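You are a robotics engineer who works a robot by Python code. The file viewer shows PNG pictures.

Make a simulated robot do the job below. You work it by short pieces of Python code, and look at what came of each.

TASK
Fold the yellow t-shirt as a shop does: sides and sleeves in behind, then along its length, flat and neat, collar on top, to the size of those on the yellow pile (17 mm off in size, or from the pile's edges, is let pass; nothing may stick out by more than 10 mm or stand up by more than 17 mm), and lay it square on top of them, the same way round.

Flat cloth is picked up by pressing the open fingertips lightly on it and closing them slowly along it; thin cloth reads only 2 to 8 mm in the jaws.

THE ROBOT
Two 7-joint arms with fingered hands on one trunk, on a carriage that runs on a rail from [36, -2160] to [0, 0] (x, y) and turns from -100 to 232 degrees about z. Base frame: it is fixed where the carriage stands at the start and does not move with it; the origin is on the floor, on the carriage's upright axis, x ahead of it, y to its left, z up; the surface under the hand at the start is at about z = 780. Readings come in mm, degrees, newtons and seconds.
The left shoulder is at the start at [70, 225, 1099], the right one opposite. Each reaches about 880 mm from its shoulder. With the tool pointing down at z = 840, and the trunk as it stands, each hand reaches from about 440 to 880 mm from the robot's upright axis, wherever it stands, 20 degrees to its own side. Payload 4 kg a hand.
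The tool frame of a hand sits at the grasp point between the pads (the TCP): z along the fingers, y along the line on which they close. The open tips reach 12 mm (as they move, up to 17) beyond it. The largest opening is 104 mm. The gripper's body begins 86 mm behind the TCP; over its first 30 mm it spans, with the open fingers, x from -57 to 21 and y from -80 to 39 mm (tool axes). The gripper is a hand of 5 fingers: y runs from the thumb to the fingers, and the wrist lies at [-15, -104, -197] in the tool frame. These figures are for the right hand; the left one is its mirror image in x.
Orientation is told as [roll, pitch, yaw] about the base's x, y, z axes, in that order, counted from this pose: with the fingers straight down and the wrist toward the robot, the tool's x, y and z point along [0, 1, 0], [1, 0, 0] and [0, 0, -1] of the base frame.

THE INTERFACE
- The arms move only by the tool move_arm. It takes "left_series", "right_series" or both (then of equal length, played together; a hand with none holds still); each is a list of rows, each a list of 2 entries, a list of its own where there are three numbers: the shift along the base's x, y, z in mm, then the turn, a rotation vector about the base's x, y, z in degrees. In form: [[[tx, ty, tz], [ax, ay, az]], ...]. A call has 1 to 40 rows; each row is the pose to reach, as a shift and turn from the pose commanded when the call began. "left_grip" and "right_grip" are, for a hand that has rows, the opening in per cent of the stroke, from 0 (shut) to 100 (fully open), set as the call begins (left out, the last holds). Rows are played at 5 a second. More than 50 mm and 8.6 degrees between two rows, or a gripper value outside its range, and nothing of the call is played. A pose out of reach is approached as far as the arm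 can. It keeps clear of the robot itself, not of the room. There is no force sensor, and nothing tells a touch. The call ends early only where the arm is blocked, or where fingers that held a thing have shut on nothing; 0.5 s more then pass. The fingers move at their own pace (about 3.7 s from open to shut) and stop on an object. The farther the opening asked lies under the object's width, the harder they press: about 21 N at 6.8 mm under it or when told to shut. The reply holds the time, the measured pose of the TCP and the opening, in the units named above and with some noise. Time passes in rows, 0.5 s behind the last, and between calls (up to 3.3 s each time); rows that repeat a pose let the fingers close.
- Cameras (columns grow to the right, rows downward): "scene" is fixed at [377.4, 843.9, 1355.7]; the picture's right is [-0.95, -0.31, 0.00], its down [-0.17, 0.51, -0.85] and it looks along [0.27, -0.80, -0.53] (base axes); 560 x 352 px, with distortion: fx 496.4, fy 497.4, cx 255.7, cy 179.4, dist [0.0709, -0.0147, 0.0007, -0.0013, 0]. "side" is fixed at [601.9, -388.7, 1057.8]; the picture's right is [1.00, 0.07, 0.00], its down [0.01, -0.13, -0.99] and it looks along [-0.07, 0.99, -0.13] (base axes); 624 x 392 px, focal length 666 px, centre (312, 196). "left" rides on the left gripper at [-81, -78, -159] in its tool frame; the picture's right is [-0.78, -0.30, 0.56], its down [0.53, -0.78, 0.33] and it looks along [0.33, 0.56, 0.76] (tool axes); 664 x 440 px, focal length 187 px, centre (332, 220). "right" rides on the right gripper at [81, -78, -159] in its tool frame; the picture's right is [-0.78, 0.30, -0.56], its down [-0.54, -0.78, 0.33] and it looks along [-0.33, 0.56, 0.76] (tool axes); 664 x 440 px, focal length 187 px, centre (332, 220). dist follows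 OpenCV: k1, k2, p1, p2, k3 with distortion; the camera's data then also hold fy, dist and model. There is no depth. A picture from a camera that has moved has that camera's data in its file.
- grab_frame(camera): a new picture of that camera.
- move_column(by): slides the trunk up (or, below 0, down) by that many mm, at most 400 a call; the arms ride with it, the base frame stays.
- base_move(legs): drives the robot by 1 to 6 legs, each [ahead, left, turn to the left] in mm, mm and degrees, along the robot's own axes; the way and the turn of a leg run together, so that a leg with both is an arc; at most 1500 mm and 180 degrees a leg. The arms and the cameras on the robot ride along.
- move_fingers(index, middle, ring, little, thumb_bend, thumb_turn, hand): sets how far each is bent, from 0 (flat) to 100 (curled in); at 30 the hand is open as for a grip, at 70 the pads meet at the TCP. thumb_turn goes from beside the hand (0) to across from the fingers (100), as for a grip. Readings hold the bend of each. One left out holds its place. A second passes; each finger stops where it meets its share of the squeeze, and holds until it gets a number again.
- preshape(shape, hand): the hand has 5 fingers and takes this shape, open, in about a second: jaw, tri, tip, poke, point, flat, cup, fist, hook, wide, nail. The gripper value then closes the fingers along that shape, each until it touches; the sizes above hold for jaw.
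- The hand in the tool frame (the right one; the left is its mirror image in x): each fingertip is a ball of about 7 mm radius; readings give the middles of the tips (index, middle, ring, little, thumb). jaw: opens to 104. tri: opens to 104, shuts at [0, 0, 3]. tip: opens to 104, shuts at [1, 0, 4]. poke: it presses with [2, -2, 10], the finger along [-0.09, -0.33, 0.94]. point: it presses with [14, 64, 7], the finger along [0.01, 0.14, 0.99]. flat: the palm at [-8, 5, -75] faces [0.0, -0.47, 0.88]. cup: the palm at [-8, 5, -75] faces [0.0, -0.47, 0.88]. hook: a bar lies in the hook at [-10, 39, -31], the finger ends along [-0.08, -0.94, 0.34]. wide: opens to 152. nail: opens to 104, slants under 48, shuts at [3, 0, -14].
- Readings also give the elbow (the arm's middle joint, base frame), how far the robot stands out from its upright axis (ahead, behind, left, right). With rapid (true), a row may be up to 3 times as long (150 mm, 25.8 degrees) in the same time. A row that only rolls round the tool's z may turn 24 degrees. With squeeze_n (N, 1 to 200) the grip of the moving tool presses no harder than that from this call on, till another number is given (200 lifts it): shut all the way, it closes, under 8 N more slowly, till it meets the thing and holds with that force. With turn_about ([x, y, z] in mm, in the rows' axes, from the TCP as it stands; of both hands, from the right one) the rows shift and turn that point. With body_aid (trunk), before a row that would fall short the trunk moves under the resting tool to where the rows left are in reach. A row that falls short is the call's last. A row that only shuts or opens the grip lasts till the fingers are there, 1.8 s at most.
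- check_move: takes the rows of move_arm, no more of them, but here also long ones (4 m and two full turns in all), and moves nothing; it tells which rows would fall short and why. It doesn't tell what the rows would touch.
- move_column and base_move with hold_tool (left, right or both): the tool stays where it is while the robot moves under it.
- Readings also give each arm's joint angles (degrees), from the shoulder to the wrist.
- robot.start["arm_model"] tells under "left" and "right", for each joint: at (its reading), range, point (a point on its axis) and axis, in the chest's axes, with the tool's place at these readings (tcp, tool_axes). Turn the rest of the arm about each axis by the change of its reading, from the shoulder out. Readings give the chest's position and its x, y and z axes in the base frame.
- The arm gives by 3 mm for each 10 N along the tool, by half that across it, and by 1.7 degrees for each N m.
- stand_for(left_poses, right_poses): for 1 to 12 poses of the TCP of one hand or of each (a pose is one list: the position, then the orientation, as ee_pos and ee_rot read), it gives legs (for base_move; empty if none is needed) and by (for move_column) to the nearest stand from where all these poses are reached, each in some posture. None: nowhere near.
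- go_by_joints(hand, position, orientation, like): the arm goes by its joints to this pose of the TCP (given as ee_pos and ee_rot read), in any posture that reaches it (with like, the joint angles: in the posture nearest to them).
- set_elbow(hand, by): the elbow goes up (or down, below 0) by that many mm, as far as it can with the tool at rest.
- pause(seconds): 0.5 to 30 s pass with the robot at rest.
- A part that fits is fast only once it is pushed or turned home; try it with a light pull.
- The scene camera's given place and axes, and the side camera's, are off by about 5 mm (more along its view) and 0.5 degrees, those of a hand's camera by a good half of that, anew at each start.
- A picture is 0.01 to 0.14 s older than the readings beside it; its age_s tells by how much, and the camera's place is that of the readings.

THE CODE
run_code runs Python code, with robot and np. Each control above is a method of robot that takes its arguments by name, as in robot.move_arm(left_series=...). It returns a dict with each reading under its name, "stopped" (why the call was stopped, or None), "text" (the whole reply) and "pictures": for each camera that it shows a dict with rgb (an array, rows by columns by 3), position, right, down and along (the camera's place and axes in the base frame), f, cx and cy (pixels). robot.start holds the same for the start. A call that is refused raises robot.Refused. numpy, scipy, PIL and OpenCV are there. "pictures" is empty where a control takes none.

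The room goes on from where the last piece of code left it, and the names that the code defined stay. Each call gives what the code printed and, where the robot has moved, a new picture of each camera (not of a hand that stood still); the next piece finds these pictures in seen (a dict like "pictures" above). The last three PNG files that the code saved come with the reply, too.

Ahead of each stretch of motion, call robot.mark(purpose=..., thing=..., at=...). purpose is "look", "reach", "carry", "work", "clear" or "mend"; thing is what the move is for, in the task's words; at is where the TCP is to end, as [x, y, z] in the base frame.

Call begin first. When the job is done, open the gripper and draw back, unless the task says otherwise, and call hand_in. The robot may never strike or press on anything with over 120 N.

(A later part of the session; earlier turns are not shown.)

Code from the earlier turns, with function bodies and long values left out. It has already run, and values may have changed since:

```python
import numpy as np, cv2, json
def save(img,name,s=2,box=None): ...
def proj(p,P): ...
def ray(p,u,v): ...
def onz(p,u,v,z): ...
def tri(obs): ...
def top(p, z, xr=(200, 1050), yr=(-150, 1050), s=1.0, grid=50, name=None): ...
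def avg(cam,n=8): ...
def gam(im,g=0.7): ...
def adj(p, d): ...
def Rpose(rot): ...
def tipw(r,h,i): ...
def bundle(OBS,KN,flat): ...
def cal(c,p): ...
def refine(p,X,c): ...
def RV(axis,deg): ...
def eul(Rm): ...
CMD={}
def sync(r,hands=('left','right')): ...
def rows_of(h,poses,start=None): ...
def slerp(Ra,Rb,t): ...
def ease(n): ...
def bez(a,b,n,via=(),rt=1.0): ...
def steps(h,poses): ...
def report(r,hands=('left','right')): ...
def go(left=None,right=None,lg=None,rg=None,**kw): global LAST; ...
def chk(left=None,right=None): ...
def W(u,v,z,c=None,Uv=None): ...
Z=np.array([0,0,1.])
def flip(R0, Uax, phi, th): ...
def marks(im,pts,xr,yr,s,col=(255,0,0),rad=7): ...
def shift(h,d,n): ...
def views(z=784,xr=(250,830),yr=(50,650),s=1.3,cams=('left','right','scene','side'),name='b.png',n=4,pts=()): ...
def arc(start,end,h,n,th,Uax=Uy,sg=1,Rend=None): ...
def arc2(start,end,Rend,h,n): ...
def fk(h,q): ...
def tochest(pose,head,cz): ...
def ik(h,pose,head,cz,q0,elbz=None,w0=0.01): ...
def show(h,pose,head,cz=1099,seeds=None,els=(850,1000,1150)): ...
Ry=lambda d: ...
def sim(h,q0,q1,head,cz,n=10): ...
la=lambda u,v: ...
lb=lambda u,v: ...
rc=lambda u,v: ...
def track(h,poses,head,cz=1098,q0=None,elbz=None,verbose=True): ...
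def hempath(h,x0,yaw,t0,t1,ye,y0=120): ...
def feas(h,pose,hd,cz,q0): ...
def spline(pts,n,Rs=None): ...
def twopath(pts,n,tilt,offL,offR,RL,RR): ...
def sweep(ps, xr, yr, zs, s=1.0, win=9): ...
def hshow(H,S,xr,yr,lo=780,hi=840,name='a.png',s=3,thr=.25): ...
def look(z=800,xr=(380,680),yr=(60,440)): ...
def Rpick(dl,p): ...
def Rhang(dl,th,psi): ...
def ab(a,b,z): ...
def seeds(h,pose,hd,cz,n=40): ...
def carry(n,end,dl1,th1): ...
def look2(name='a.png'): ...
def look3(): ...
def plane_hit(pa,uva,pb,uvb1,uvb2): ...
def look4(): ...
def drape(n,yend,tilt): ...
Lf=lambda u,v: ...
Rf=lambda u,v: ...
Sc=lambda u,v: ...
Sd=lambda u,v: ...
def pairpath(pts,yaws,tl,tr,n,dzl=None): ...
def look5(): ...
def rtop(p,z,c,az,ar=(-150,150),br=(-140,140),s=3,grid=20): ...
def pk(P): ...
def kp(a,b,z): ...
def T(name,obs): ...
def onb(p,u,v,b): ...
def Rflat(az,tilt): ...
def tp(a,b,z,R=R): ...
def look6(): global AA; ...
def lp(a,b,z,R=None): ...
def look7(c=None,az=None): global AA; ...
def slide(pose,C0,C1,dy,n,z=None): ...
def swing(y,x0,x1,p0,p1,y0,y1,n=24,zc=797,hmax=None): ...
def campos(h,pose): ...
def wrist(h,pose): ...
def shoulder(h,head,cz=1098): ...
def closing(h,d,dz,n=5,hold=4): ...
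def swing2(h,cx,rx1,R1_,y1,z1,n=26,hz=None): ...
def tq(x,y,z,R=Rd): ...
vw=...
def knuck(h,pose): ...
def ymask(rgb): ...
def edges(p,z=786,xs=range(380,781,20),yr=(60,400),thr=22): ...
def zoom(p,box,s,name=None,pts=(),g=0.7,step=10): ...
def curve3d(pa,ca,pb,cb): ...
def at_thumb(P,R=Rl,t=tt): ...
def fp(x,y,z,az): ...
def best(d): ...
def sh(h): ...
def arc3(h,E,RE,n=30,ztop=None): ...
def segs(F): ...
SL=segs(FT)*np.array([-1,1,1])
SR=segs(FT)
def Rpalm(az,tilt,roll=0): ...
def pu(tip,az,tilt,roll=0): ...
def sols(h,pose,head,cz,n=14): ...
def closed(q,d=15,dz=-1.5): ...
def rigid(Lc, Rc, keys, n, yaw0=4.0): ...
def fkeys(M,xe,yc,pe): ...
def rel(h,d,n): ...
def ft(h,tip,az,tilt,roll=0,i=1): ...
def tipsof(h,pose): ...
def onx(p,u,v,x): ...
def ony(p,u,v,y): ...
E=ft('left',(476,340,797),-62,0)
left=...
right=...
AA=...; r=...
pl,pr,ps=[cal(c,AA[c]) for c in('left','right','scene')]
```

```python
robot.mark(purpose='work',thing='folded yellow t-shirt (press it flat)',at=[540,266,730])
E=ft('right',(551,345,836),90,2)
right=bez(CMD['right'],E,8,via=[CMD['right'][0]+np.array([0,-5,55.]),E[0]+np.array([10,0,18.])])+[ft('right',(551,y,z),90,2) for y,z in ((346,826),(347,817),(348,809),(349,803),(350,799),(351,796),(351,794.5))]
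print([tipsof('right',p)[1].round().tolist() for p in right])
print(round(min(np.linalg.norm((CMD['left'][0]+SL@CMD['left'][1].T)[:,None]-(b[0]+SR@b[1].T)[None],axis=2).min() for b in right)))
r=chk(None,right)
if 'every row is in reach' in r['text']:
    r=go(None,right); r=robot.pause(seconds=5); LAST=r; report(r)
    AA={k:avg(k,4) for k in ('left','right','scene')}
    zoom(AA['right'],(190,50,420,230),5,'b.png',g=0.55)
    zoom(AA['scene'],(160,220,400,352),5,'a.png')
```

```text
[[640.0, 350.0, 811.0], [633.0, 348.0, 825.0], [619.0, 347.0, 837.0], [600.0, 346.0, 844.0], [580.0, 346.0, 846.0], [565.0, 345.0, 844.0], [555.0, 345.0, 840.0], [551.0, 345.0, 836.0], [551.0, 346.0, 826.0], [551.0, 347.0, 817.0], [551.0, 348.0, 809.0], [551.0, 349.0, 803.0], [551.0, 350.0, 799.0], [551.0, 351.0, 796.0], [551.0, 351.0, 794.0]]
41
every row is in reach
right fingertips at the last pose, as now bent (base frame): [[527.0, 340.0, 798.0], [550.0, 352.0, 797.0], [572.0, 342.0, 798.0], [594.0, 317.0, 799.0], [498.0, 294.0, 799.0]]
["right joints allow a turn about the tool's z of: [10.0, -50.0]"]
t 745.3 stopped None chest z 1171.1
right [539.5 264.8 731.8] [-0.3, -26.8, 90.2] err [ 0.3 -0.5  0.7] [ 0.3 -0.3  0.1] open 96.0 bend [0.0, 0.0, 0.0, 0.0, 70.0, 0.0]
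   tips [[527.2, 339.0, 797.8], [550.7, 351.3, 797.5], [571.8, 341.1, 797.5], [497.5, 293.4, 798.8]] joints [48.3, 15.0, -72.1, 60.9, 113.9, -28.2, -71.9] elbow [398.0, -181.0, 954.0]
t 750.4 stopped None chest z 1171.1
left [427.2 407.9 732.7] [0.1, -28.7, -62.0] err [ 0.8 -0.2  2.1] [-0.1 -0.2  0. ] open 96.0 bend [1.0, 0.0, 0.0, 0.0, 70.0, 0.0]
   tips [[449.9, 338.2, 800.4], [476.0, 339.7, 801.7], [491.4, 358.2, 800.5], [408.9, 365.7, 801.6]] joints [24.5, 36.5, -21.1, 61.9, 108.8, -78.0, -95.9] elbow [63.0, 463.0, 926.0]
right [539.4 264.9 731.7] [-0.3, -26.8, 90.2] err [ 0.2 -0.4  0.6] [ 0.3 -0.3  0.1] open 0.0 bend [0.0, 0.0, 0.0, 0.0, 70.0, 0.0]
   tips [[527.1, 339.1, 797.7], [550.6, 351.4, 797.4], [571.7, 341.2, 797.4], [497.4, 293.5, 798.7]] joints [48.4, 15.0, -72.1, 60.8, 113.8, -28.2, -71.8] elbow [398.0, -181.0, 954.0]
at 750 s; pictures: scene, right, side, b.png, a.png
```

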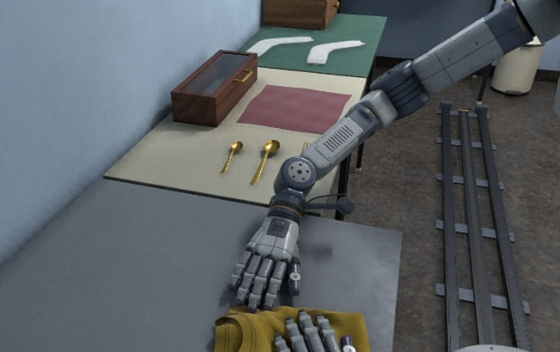

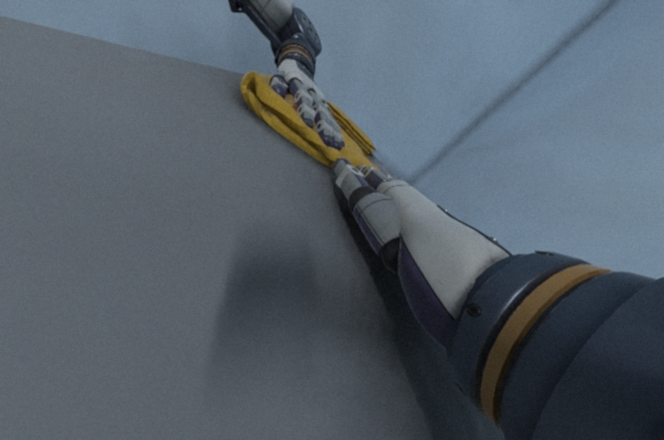

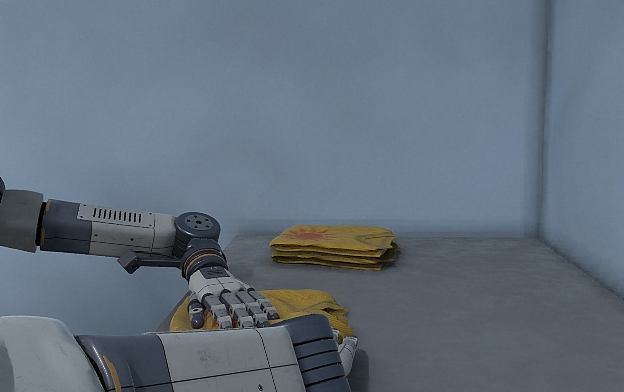

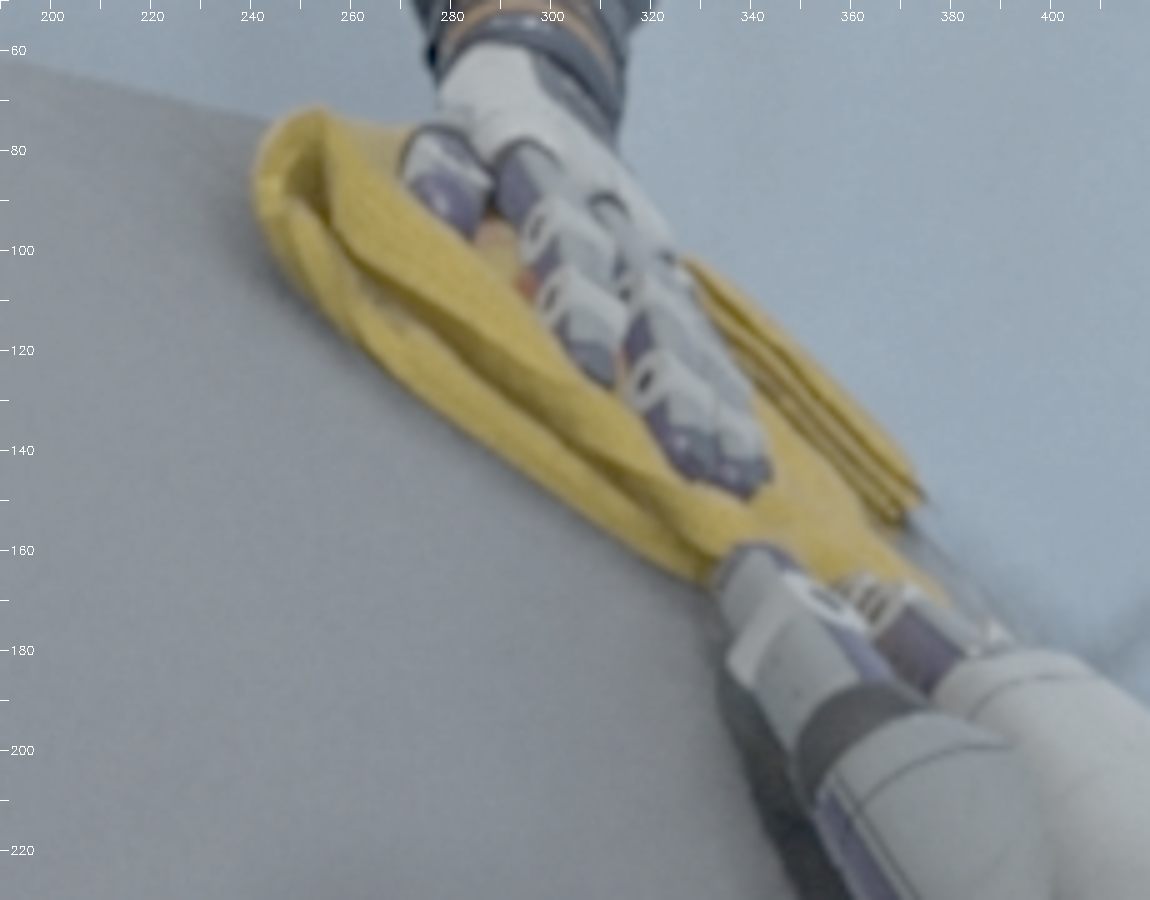

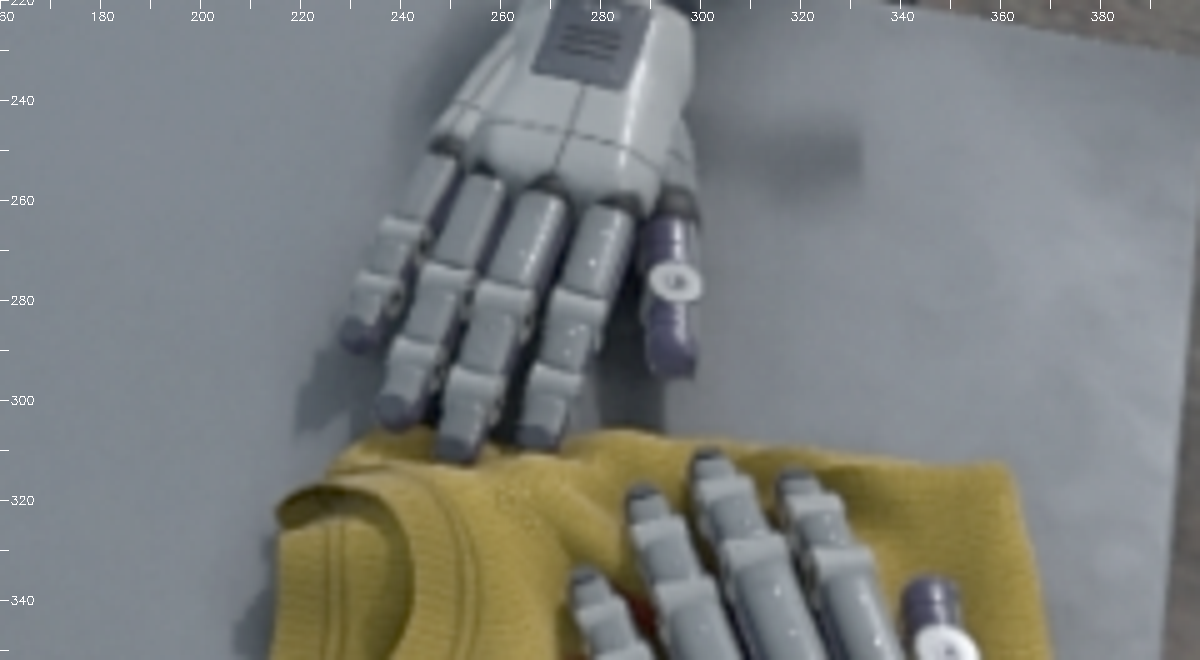

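```python
E=ft('left',(400,333,822),-84,0)
left=bez(CMD['left'],E,10,via=[CMD['left'][0]+np.array([0,0,50.]),E[0]+np.array([0,0,32.])])+[ft('left',(400-0.3*i,333,z),-84,0) for i,z in enumerate((813,806,801,798,796,795))]
right=[ft('right',(551,351,max(789.5,794.5-0.8*i)),90,2) for i in range(1,len(left)+1)]
print(tipsof('left',left[-1]),wrist('left',left[-1]))
r=chk(left,right)
if 'every row is in reach' in r['text']:
    r=go(left,right); r=robot.pause(seconds=5); LAST=r; report(r)
    AA={k:avg(k,4) for k in ('left','right','scene')}
    zoom(AA['right'],(190,30,420,210),5,'b.png',g=0.55)
    zoom(AA['scene'],(160,220,420,352),5,'a.png')
```

```text
[[373.5 341.  796.5]
 [398.5 333.  795. ]
 [419.3 345.  796.6]
 [436.8 372.8 797.2]
 [339.7 384.5 796.2]] [373.58045105 600.70734193 852.14267372]
every row is in reach
left fingertips at the last pose, as now bent (base frame): [[374.0, 341.0, 797.0], [398.0, 333.0, 797.0], [419.0, 344.0, 797.0], [438.0, 372.0, 796.0], [345.0, 383.0, 798.0]]
right fingertips at the last pose, as now bent (base frame): [[527.0, 340.0, 793.0], [550.0, 351.0, 793.0], [572.0, 342.0, 793.0], [594.0, 317.0, 794.0], [498.0, 294.0, 794.0]]
["left joints allow a turn about the tool's z of: [70.0, -260.0]", "right joints allow a turn about the tool's z of: [10.0, -50.0]"]
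t 754.0 stopped None chest z 1170.9
left [379.1 414.1 730.3] [0.3, -28.9, -84.3] err [ 1.1 -0.7  1.7] [-0.4 -0.3 -0.2] open 96.0 bend [1.0, 0.0, 0.0, 0.0, 71.0, 0.0]
   tips [[373.6, 341.2, 798.2], [398.3, 332.8, 799.6], [418.9, 344.4, 798.4], [341.1, 384.3, 798.3]] joints [32.9, 36.0, -28.3, 50.3, 107.8, -98.9, -110.3] elbow [97.0, 470.0, 944.9]
right [539.2 265.  727.3] [-0.3, -26.9, 90.2] err [ 0.  -0.3  1.2] [ 0.4 -0.3  0.1] open 96.0 bend [1.0, 0.0, 0.0, 0.0, 70.0, 0.0]
   tips [[527.7, 340.2, 791.9], [550.0, 351.3, 792.3], [571.5, 341.2, 793.1], [497.2, 293.5, 794.4]] joints [47.7, 14.6, -71.4, 60.0, 114.1, -28.5, -73.1] elbow [396.0, -179.0, 951.0]
t 759.0 stopped None chest z 1170.8
left [379.  414.4 730.3] [0.3, -28.9, -84.3] err [ 1.  -0.4  1.7] [-0.4 -0.3 -0.2] open 96.0 bend [1.0, 0.0, 0.0, 0.0, 71.0, 0.0]
   tips [[373.5, 341.5, 798.2], [398.5, 332.1, 798.2], [418.8, 344.7, 798.4], [344.7, 383.3, 799.0]] joints [32.8, 36.0, -28.2, 50.3, 107.8, -98.9, -110.4] elbow [97.0, 470.0, 944.9]
right [539.1 264.8 726.6] [-0.3, -26.8, 90.2] err [-0.1 -0.5  0.5] [ 0.3 -0.3  0.1] open 96.0 bend [0.0, 0.0, 0.0, 0.0, 70.0, 0.0]
   tips [[527.0, 340.1, 792.2], [549.3, 350.1, 793.6], [571.4, 341.1, 792.3], [497.1, 293.4, 793.6]] joints [47.7, 14.6, -71.5, 60.0, 114.1, -28.5, -73.1] elbow [396.0, -179.0, 951.0]
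at 760 s; pictures: scene, right, left, side, b.png, a.png
```

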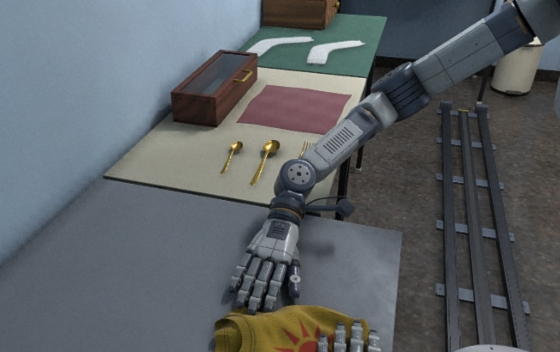

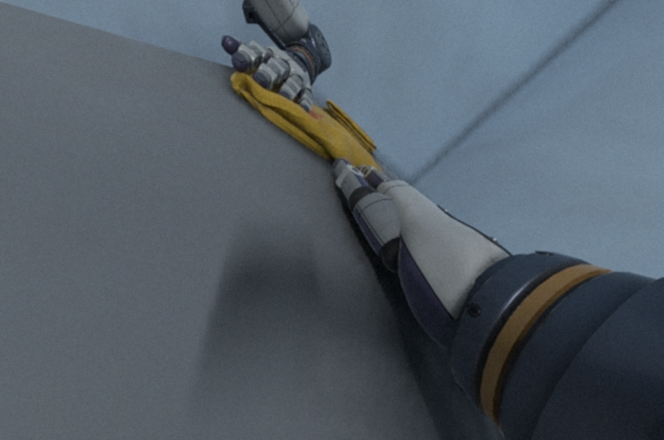

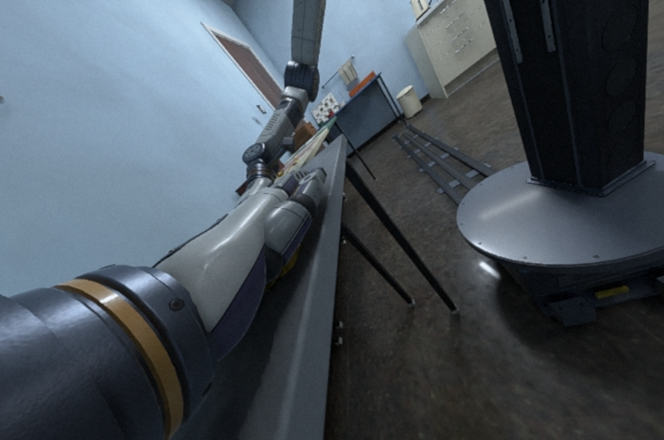

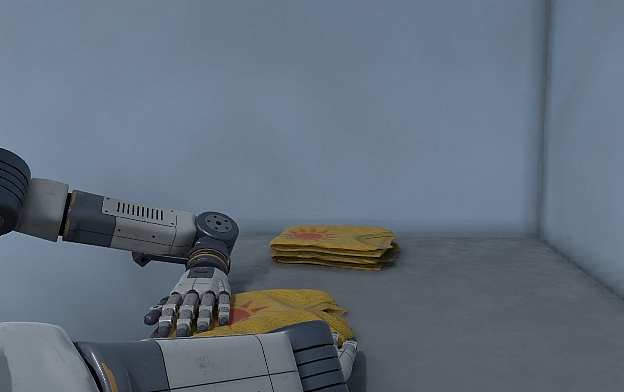

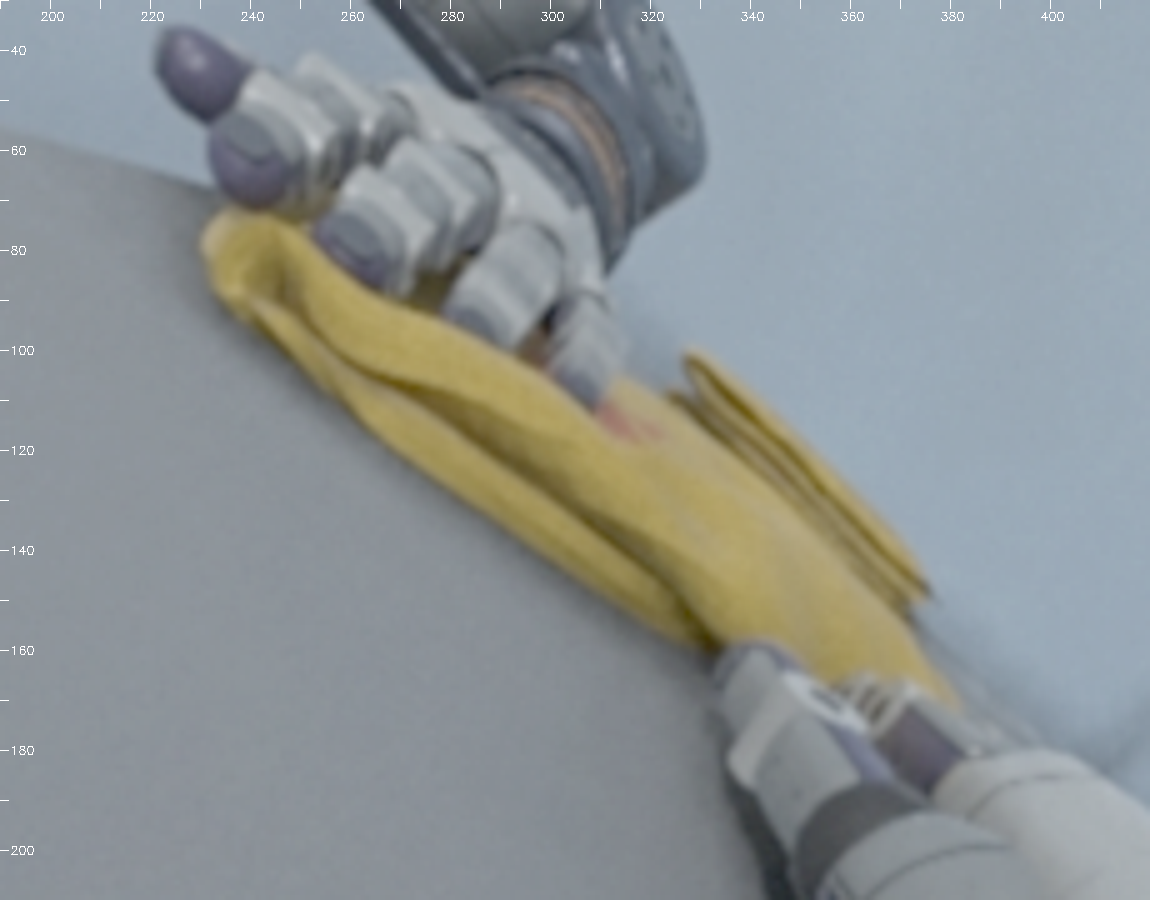

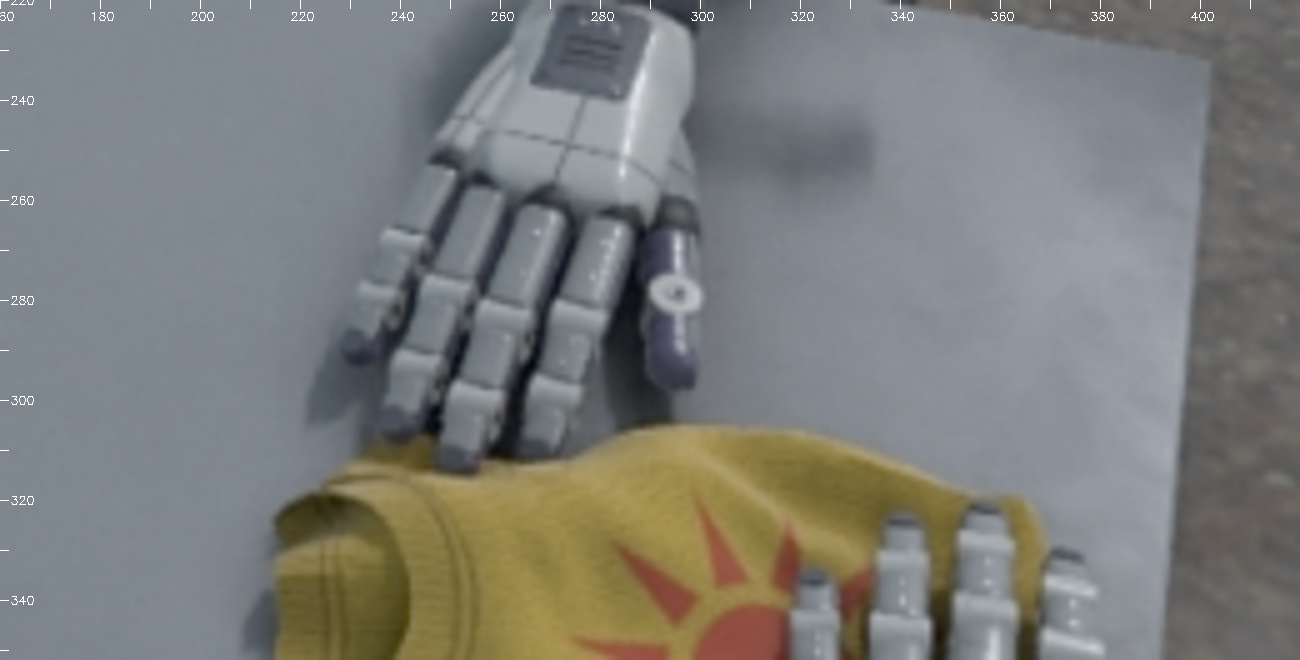

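```python
VL=(np.array([520,525,870.]),Rpose([2,-14,-52])); VR=(np.array([565,275,870.]),Rpose([0,-16,62]))
left=bez(CMD['left'],VL,12,via=[CMD['left'][0]+np.array([0,0,80.])]); right=bez(CMD['right'],VR,12,via=[CMD['right'][0]+np.array([0,0,70.])])
r=chk(left,right)
if 'every row is in reach' in r['text']:
    robot.mark(purpose='clear',thing='folded yellow t-shirt',at=[565,275,870])
    r=go(left,right)
    AA={k:avg(k,6) for k in ('left','right','scene','side')}
    save(np.concatenate([gam(AA['left']['rgb'])[90:330,330:630],gam(AA['right']['rgb'])[70:310,34:334]],1),'c.png',s=2.8)
    zoom(AA['side'],(150,270,390,375),6,'b.png',g=0.6)
    vw(800,(330,650),(270,540),2.2,('left','right'),'a.png')
```

```text
every row is in reach
left fingertips at the last pose, as now bent (base frame): [[564.0, 448.0, 918.0], [588.0, 454.0, 916.0], [600.0, 474.0, 919.0], [602.0, 507.0, 927.0], [518.0, 466.0, 929.0]]
right fingertips at the last pose, as now bent (base frame): [[595.0, 356.0, 921.0], [620.0, 356.0, 920.0], [635.0, 337.0, 922.0], [643.0, 305.0, 927.0], [548.0, 330.0, 932.0]]
["left joints allow a turn about the tool's z of: [30.0, -220.0]", "right joints allow a turn about the tool's z of: [110.0, -20.0]"]
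t 763.2 stopped None chest z 1170.9
left [520.7 523.8 870.6] [2.0, -14.4, -52.3] err [ 0.7 -1.2  0.6] [-0.3 -0.2 -0.3] open 96.0 bend [1.0, 0.0, 0.0, 2.0, 70.0, 0.0]
   tips [[563.1, 446.9, 917.9], [589.1, 452.7, 915.7], [600.8, 473.0, 919.5], [514.8, 463.5, 929.0]] joints [52.8, 38.4, -28.1, 49.5, 95.0, -81.9, -79.0] elbow [151.0, 500.0, 1020.0]
right [564.9 275.1 870.5] [-0.2, -16.5, 62.2] err [-0.1  0.1  0.5] [ 0.4 -0.4  0.1] open 0.0 bend [0.0, 0.0, 0.0, 0.0, 70.0, 0.0]
   tips [[594.1, 355.5, 920.3], [619.6, 355.0, 919.6], [634.2, 336.6, 921.4], [546.6, 330.2, 931.4]] joints [64.2, 18.3, -78.1, 86.0, 40.4, -42.4, 31.4] elbow [446.0, -185.0, 1031.0]
at 763 s; pictures: scene, right, left, side, c.png, b.png, a.png
```

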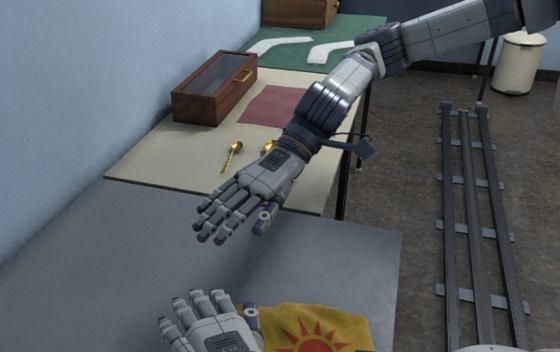

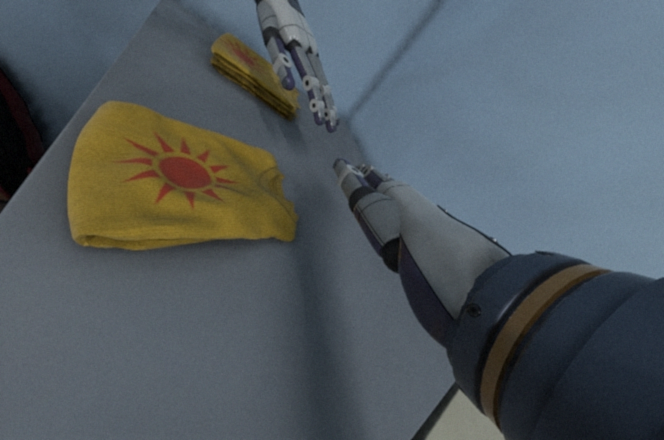

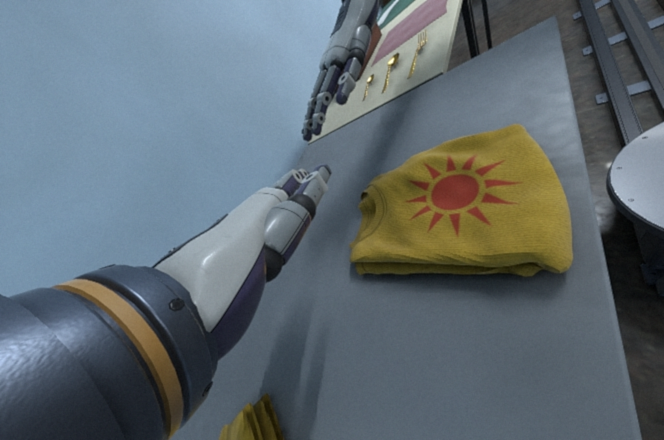

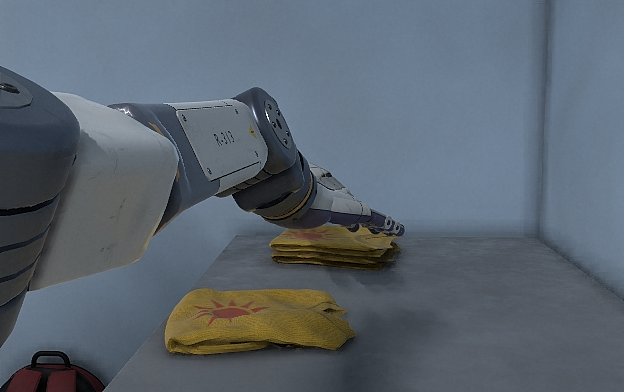

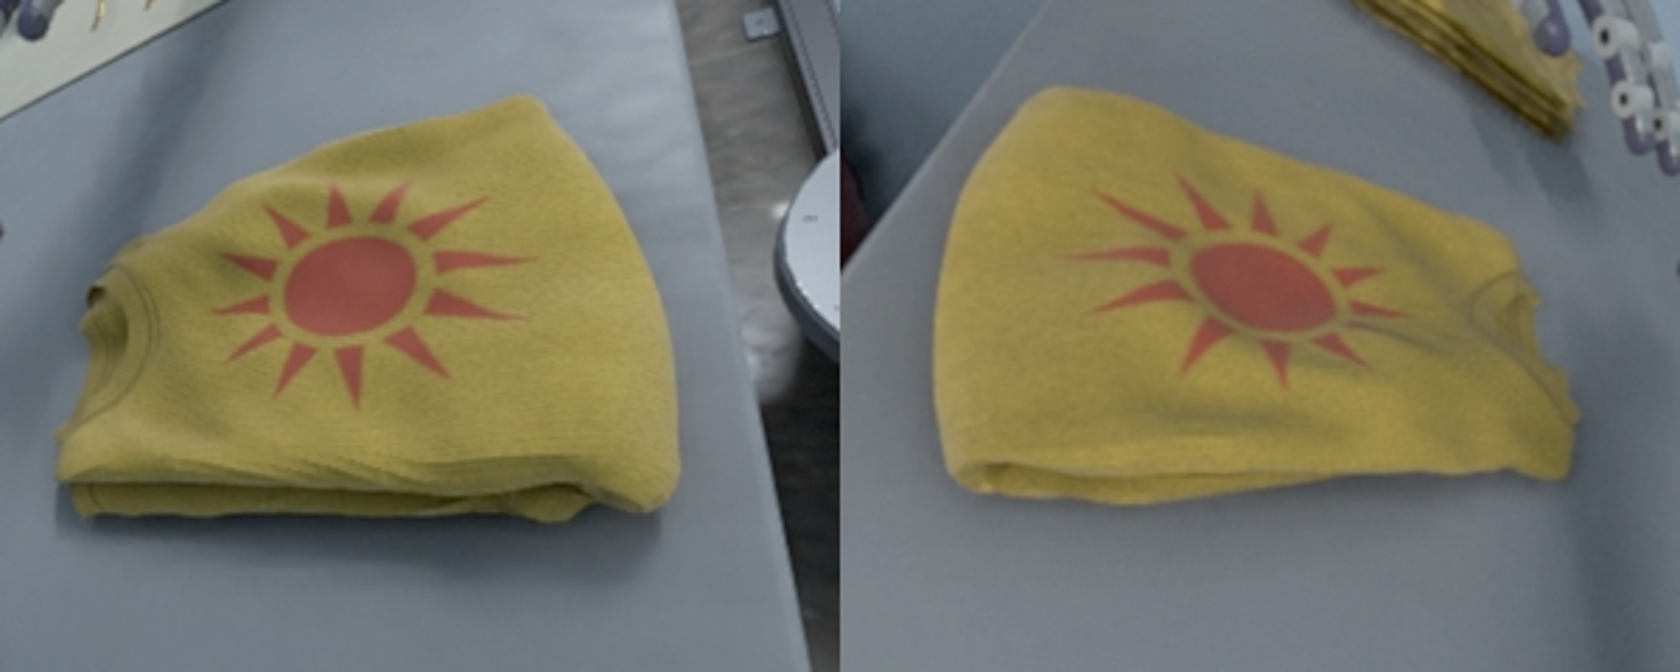

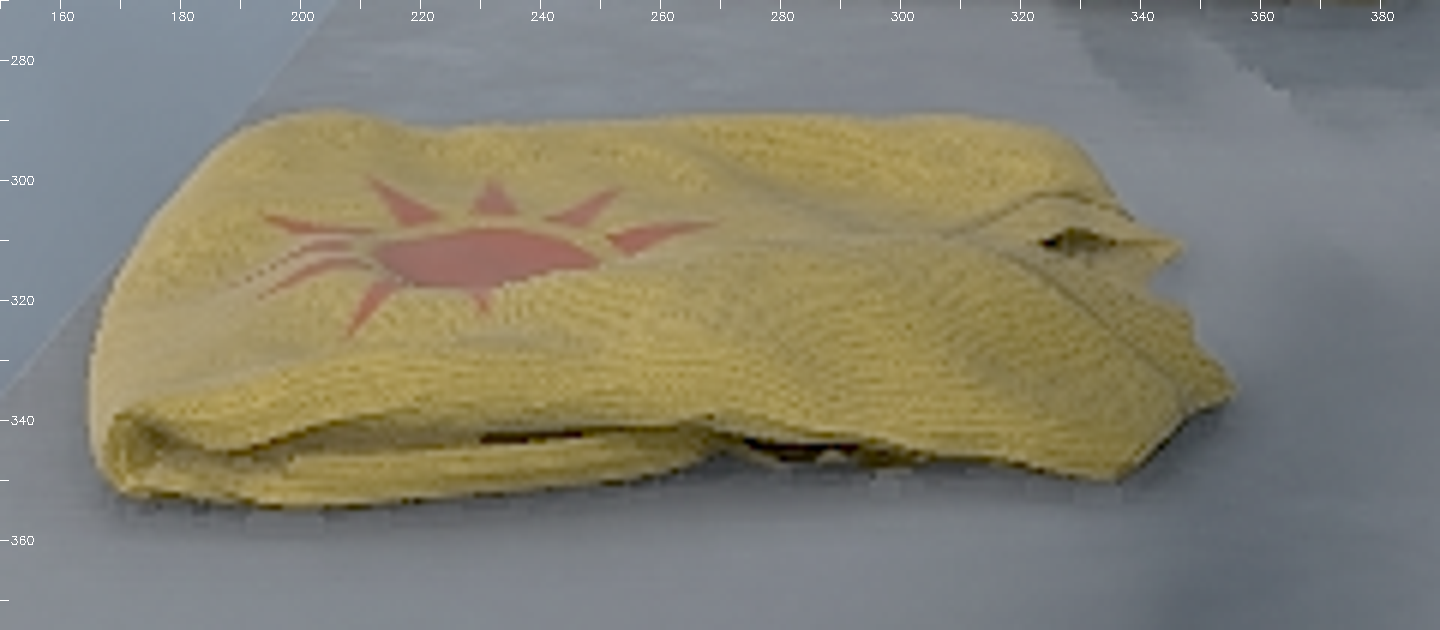

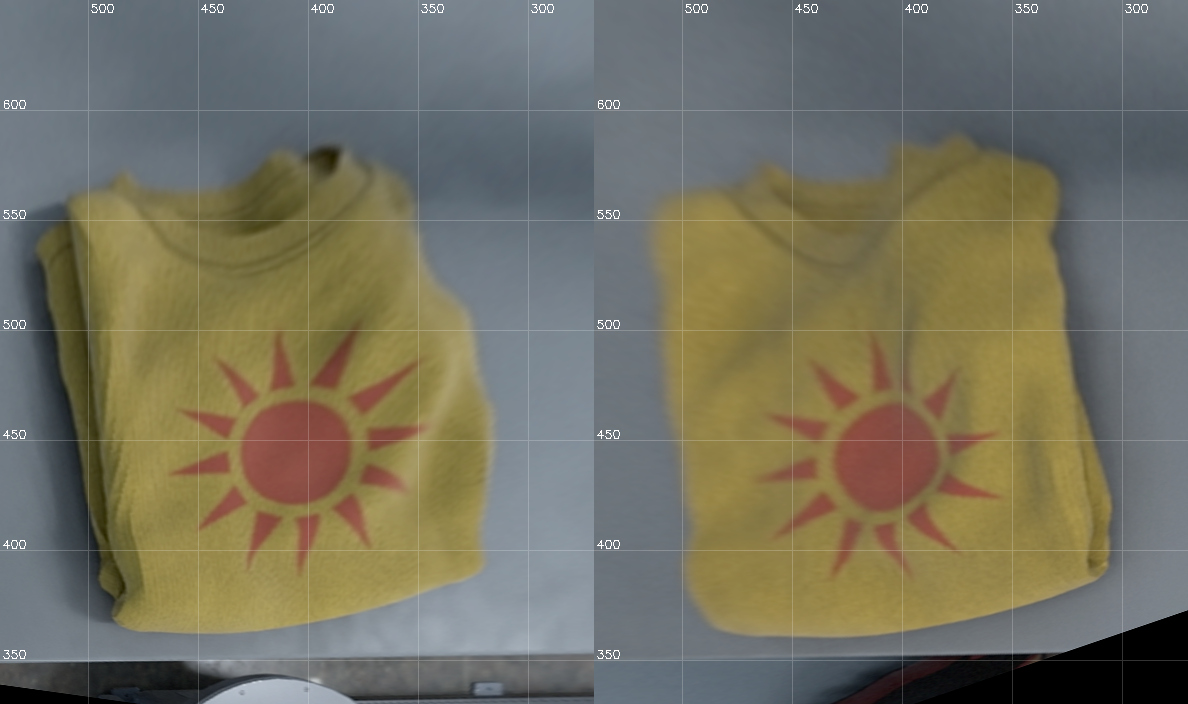

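```python
zoom(AA['left'],(340,110,585,290),6,'a.png',g=0.6); zoom(AA['right'],(55,90,310,260),6,'b.png',g=0.6)
pl,pr,ps,pd=[cal(c,AA[c]) for c in('left','right','scene','side')]
H,S=sweep([pl,pr],(350,610),(290,530),np.arange(785,830,1.5),s=1.5,win=13)
hshow(H,S,(350,610),(290,530),name='c.png',s=3.5)
```

```text
at 763 s; pictures: a.png, b.png, c.png
```

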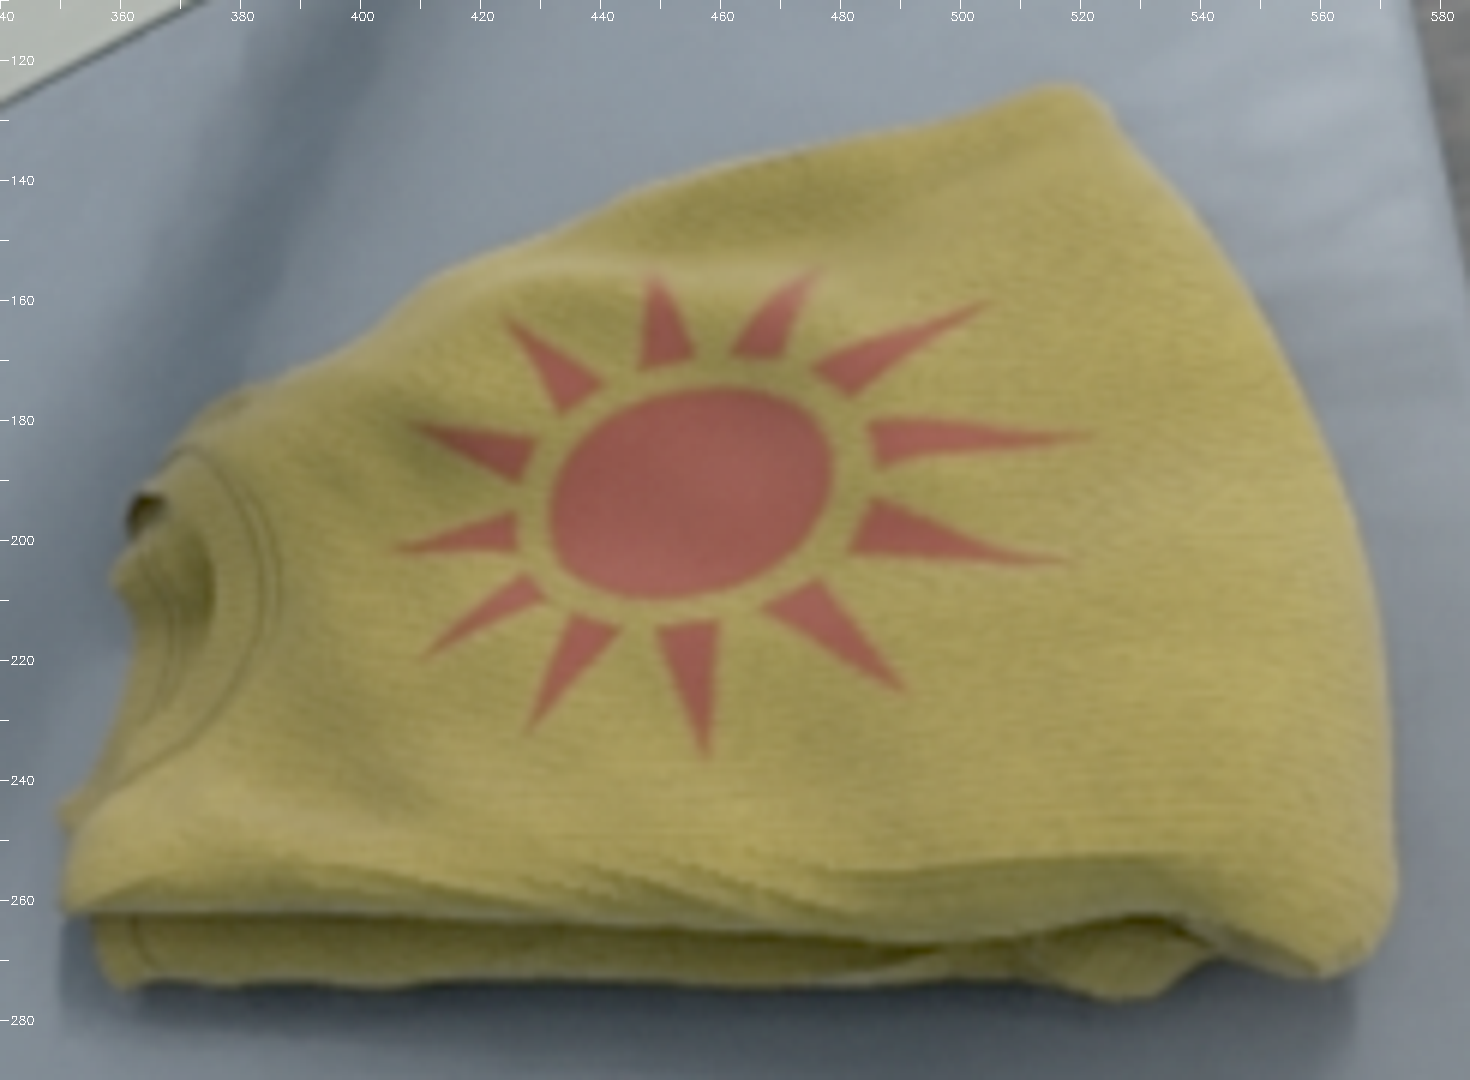

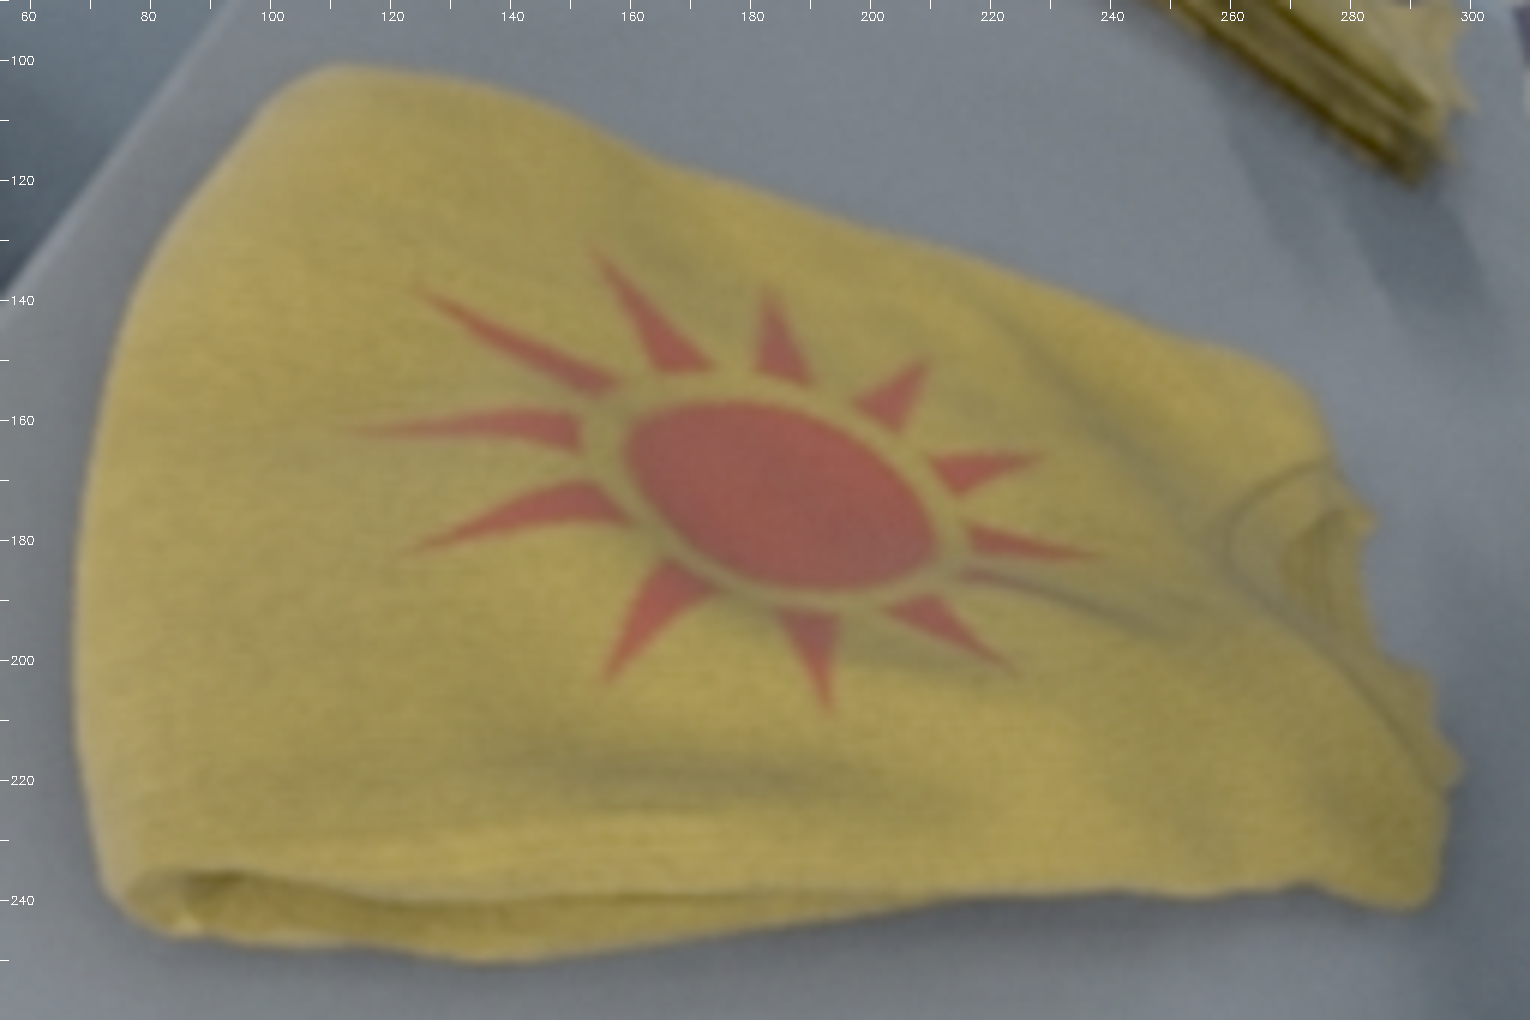

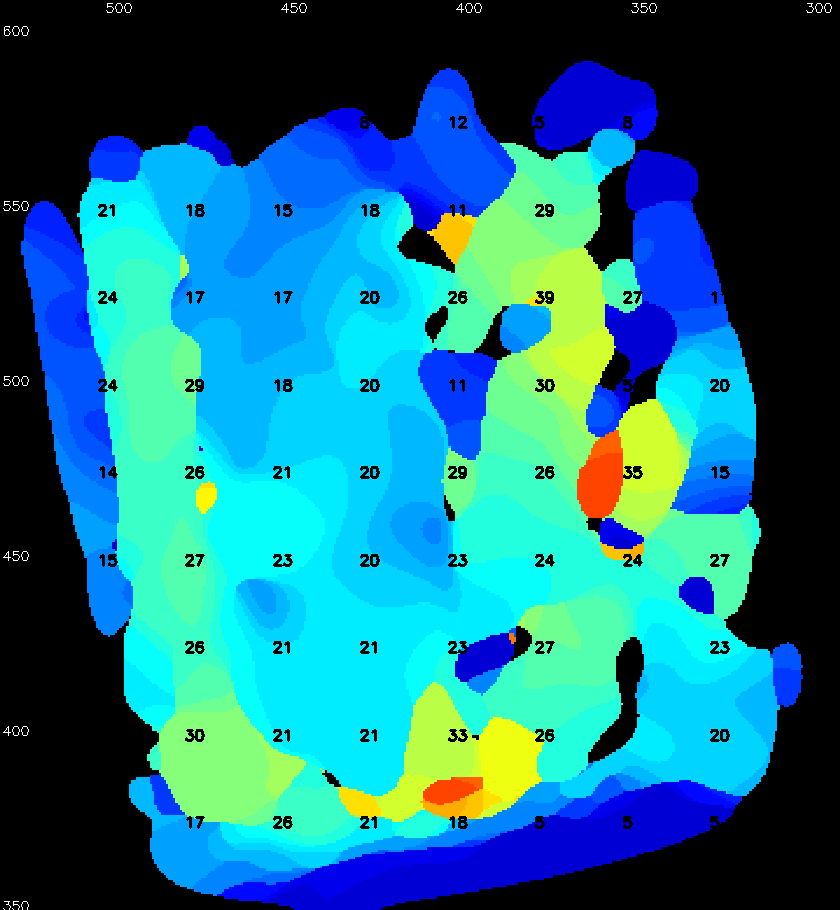

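```python
P={'ray r3':[(pl,423,161),(pr,225,202)],'ray right':[(pl,449,154),(pr,193,209),(pd,231,323)],'ray r2':[(pl,478,154),(pr,155,205),(pd,207,326)],'ray r4':[(pl,408,180),(pr,250,196)],'ray collar':[(pl,404,202),(pr,241,183)],'ray nose':[(pl,525,182),(pr,110,161)],'ray left':[(pl,458,238),(pr,183,137),(pd,232,299)],
'left collar tip':[(pl,349,246),(pr,285,177),(pd,347,311)],'right collar tip':[(pr,299,218),(pd,356,335)],'right shoulder':[(pr,292,240),(pd,336,350)],'left shoulder':[(pl,351,261),(pr,273,156),(pd,331,296)],'nose right':[(pr,82,243),(pd,170,351)],'front collar':[(pl,386,208),(pr,260,182),(pd,309,309)]}
Q={}
for k,v in P.items():
    q,e=tri(v); Q[k]=q; print(k,q.round(1),[np.round(np.linalg.norm(x),1) for x in e])
Lh=[onz(pl,*uv,787) for uv in [(360,275),(405,275),(470,275),(527,277)]]
Lt=[onz(pl,*uv,801) for uv in [(351,262),(400,262),(450,264),(495,267),(560,273)]]
Rh=[onz(pr,*uv,786) for uv in [(85,246),(110,248),(137,250),(170,246),(205,241)]]
Rt=[onz(pr,*uv,z) for uv,z in [((100,236),798),((140,240),800),((190,238),800),((250,239),795),((290,241),787)]]
N=[onz(pl,*uv,792) for uv in [(570,265),(572,240),(569,210),(557,175),(540,148),(524,128)]]
for ang in (6,7.5,9):
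    A2=RV(Z,-ang); f=lambda L:[(A2@p)[:2].round().astype(int).tolist() for p in L]
    print('ang',ang,'\n Lh',f(Lh),'\n Lt',f(Lt),'\n Rh',f(Rh),'\n Rt',f(Rt),'\n N',f(N),'\n tips',f([Q['left collar tip'],Q['right collar tip'],Q['left shoulder'],Q['right shoulder']]))
print(onz(pd,200,354.5,783),onz(pd,250,350.5,783))
```

```text
ray r3 [479.4 357.4 817.1] [np.float64(1.1), np.float64(1.4)]
ray right [452.4 346.4 808.5] [np.float64(0.9), np.float64(1.3), np.float64(0.2)]
ray r2 [423.4 349.6 802. ] [np.float64(1.1), np.float64(1.4), np.float64(0.8)]
ray r4 [504.  379.  810.3] [np.float64(3.1), np.float64(3.4)]
ray collar [501.4 410.5 800.5] [np.float64(0.5), np.float64(0.5)]
ray nose [384.7 395.5 796.1] [np.float64(1.3), np.float64(1.4)]
ray left [431.6 462.  802. ] [np.float64(1.6), np.float64(0.9), np.float64(0.4)]
left collar tip [586.  477.  783.8] [np.float64(0.7), np.float64(0.6), np.float64(0.9)]
right collar tip [598.  381.9 784.7] [np.float64(0.2), np.float64(0.4)]
right shoulder [576.6 337.3 783.2] [np.float64(1.3), np.float64(1.6)]
left shoulder [560.7 505.5 796.6] [np.float64(0.7), np.float64(1.1), np.float64(1.0)]
nose right [388.2 313.6 785.1] [np.float64(1.3), np.float64(0.6)]
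front collar [530.9 420.9 801.9] [np.float64(3.0), np.float64(2.6), np.float64(5.6)]
ang 6 
 Lh [[598, 459], [535, 453], [472, 447], [434, 445]] 
 Lt [[607, 446], [536, 443], [486, 442], [452, 443], [417, 445]] 
 Rh [[420, 268], [433, 266], [449, 264], [470, 267], [499, 273]] 
 Rt [[428, 271], [450, 266], [484, 268], [543, 271], [604, 272]] 
 N [[410, 435], [406, 414], [403, 387], [404, 348], [409, 310], [417, 273]] 
 tips [[633, 413], [635, 317], [610, 444], [609, 275]]
ang 7.5 
 Lh [[609, 444], [546, 439], [484, 434], [445, 433]] 
 Lt [[619, 430], [548, 428], [497, 429], [464, 431], [429, 434]] 
 Rh [[427, 257], [440, 255], [455, 252], [477, 255], [506, 260]] 
 Rt [[435, 259], [457, 254], [491, 256], [550, 256], [611, 256]] 
 N [[422, 424], [417, 404], [413, 376], [413, 338], [417, 299], [424, 262]] 
 tips [[643, 396], [643, 301], [622, 428], [616, 259]]
ang 9 
 Lh [[621, 427], [558, 424], [495, 422], [457, 421]] 
 Lt [[630, 414], [559, 414], [508, 416], [475, 418], [440, 422]] 
 Rh [[434, 246], [446, 243], [462, 240], [484, 242], [513, 246]] 
 Rt [[442, 248], [463, 242], [497, 243], [557, 242], [618, 240]] 
 N [[432, 413], [427, 393], [423, 365], [421, 327], [425, 288], [431, 250]] 
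 tips [[653, 379], [650, 284], [633, 412], [622, 243]]
[423.83453334 310.74481046 783.        ] [477.79101595 326.44897458 783.        ]
at 763 s; pictures: none, as the robot has not moved
```

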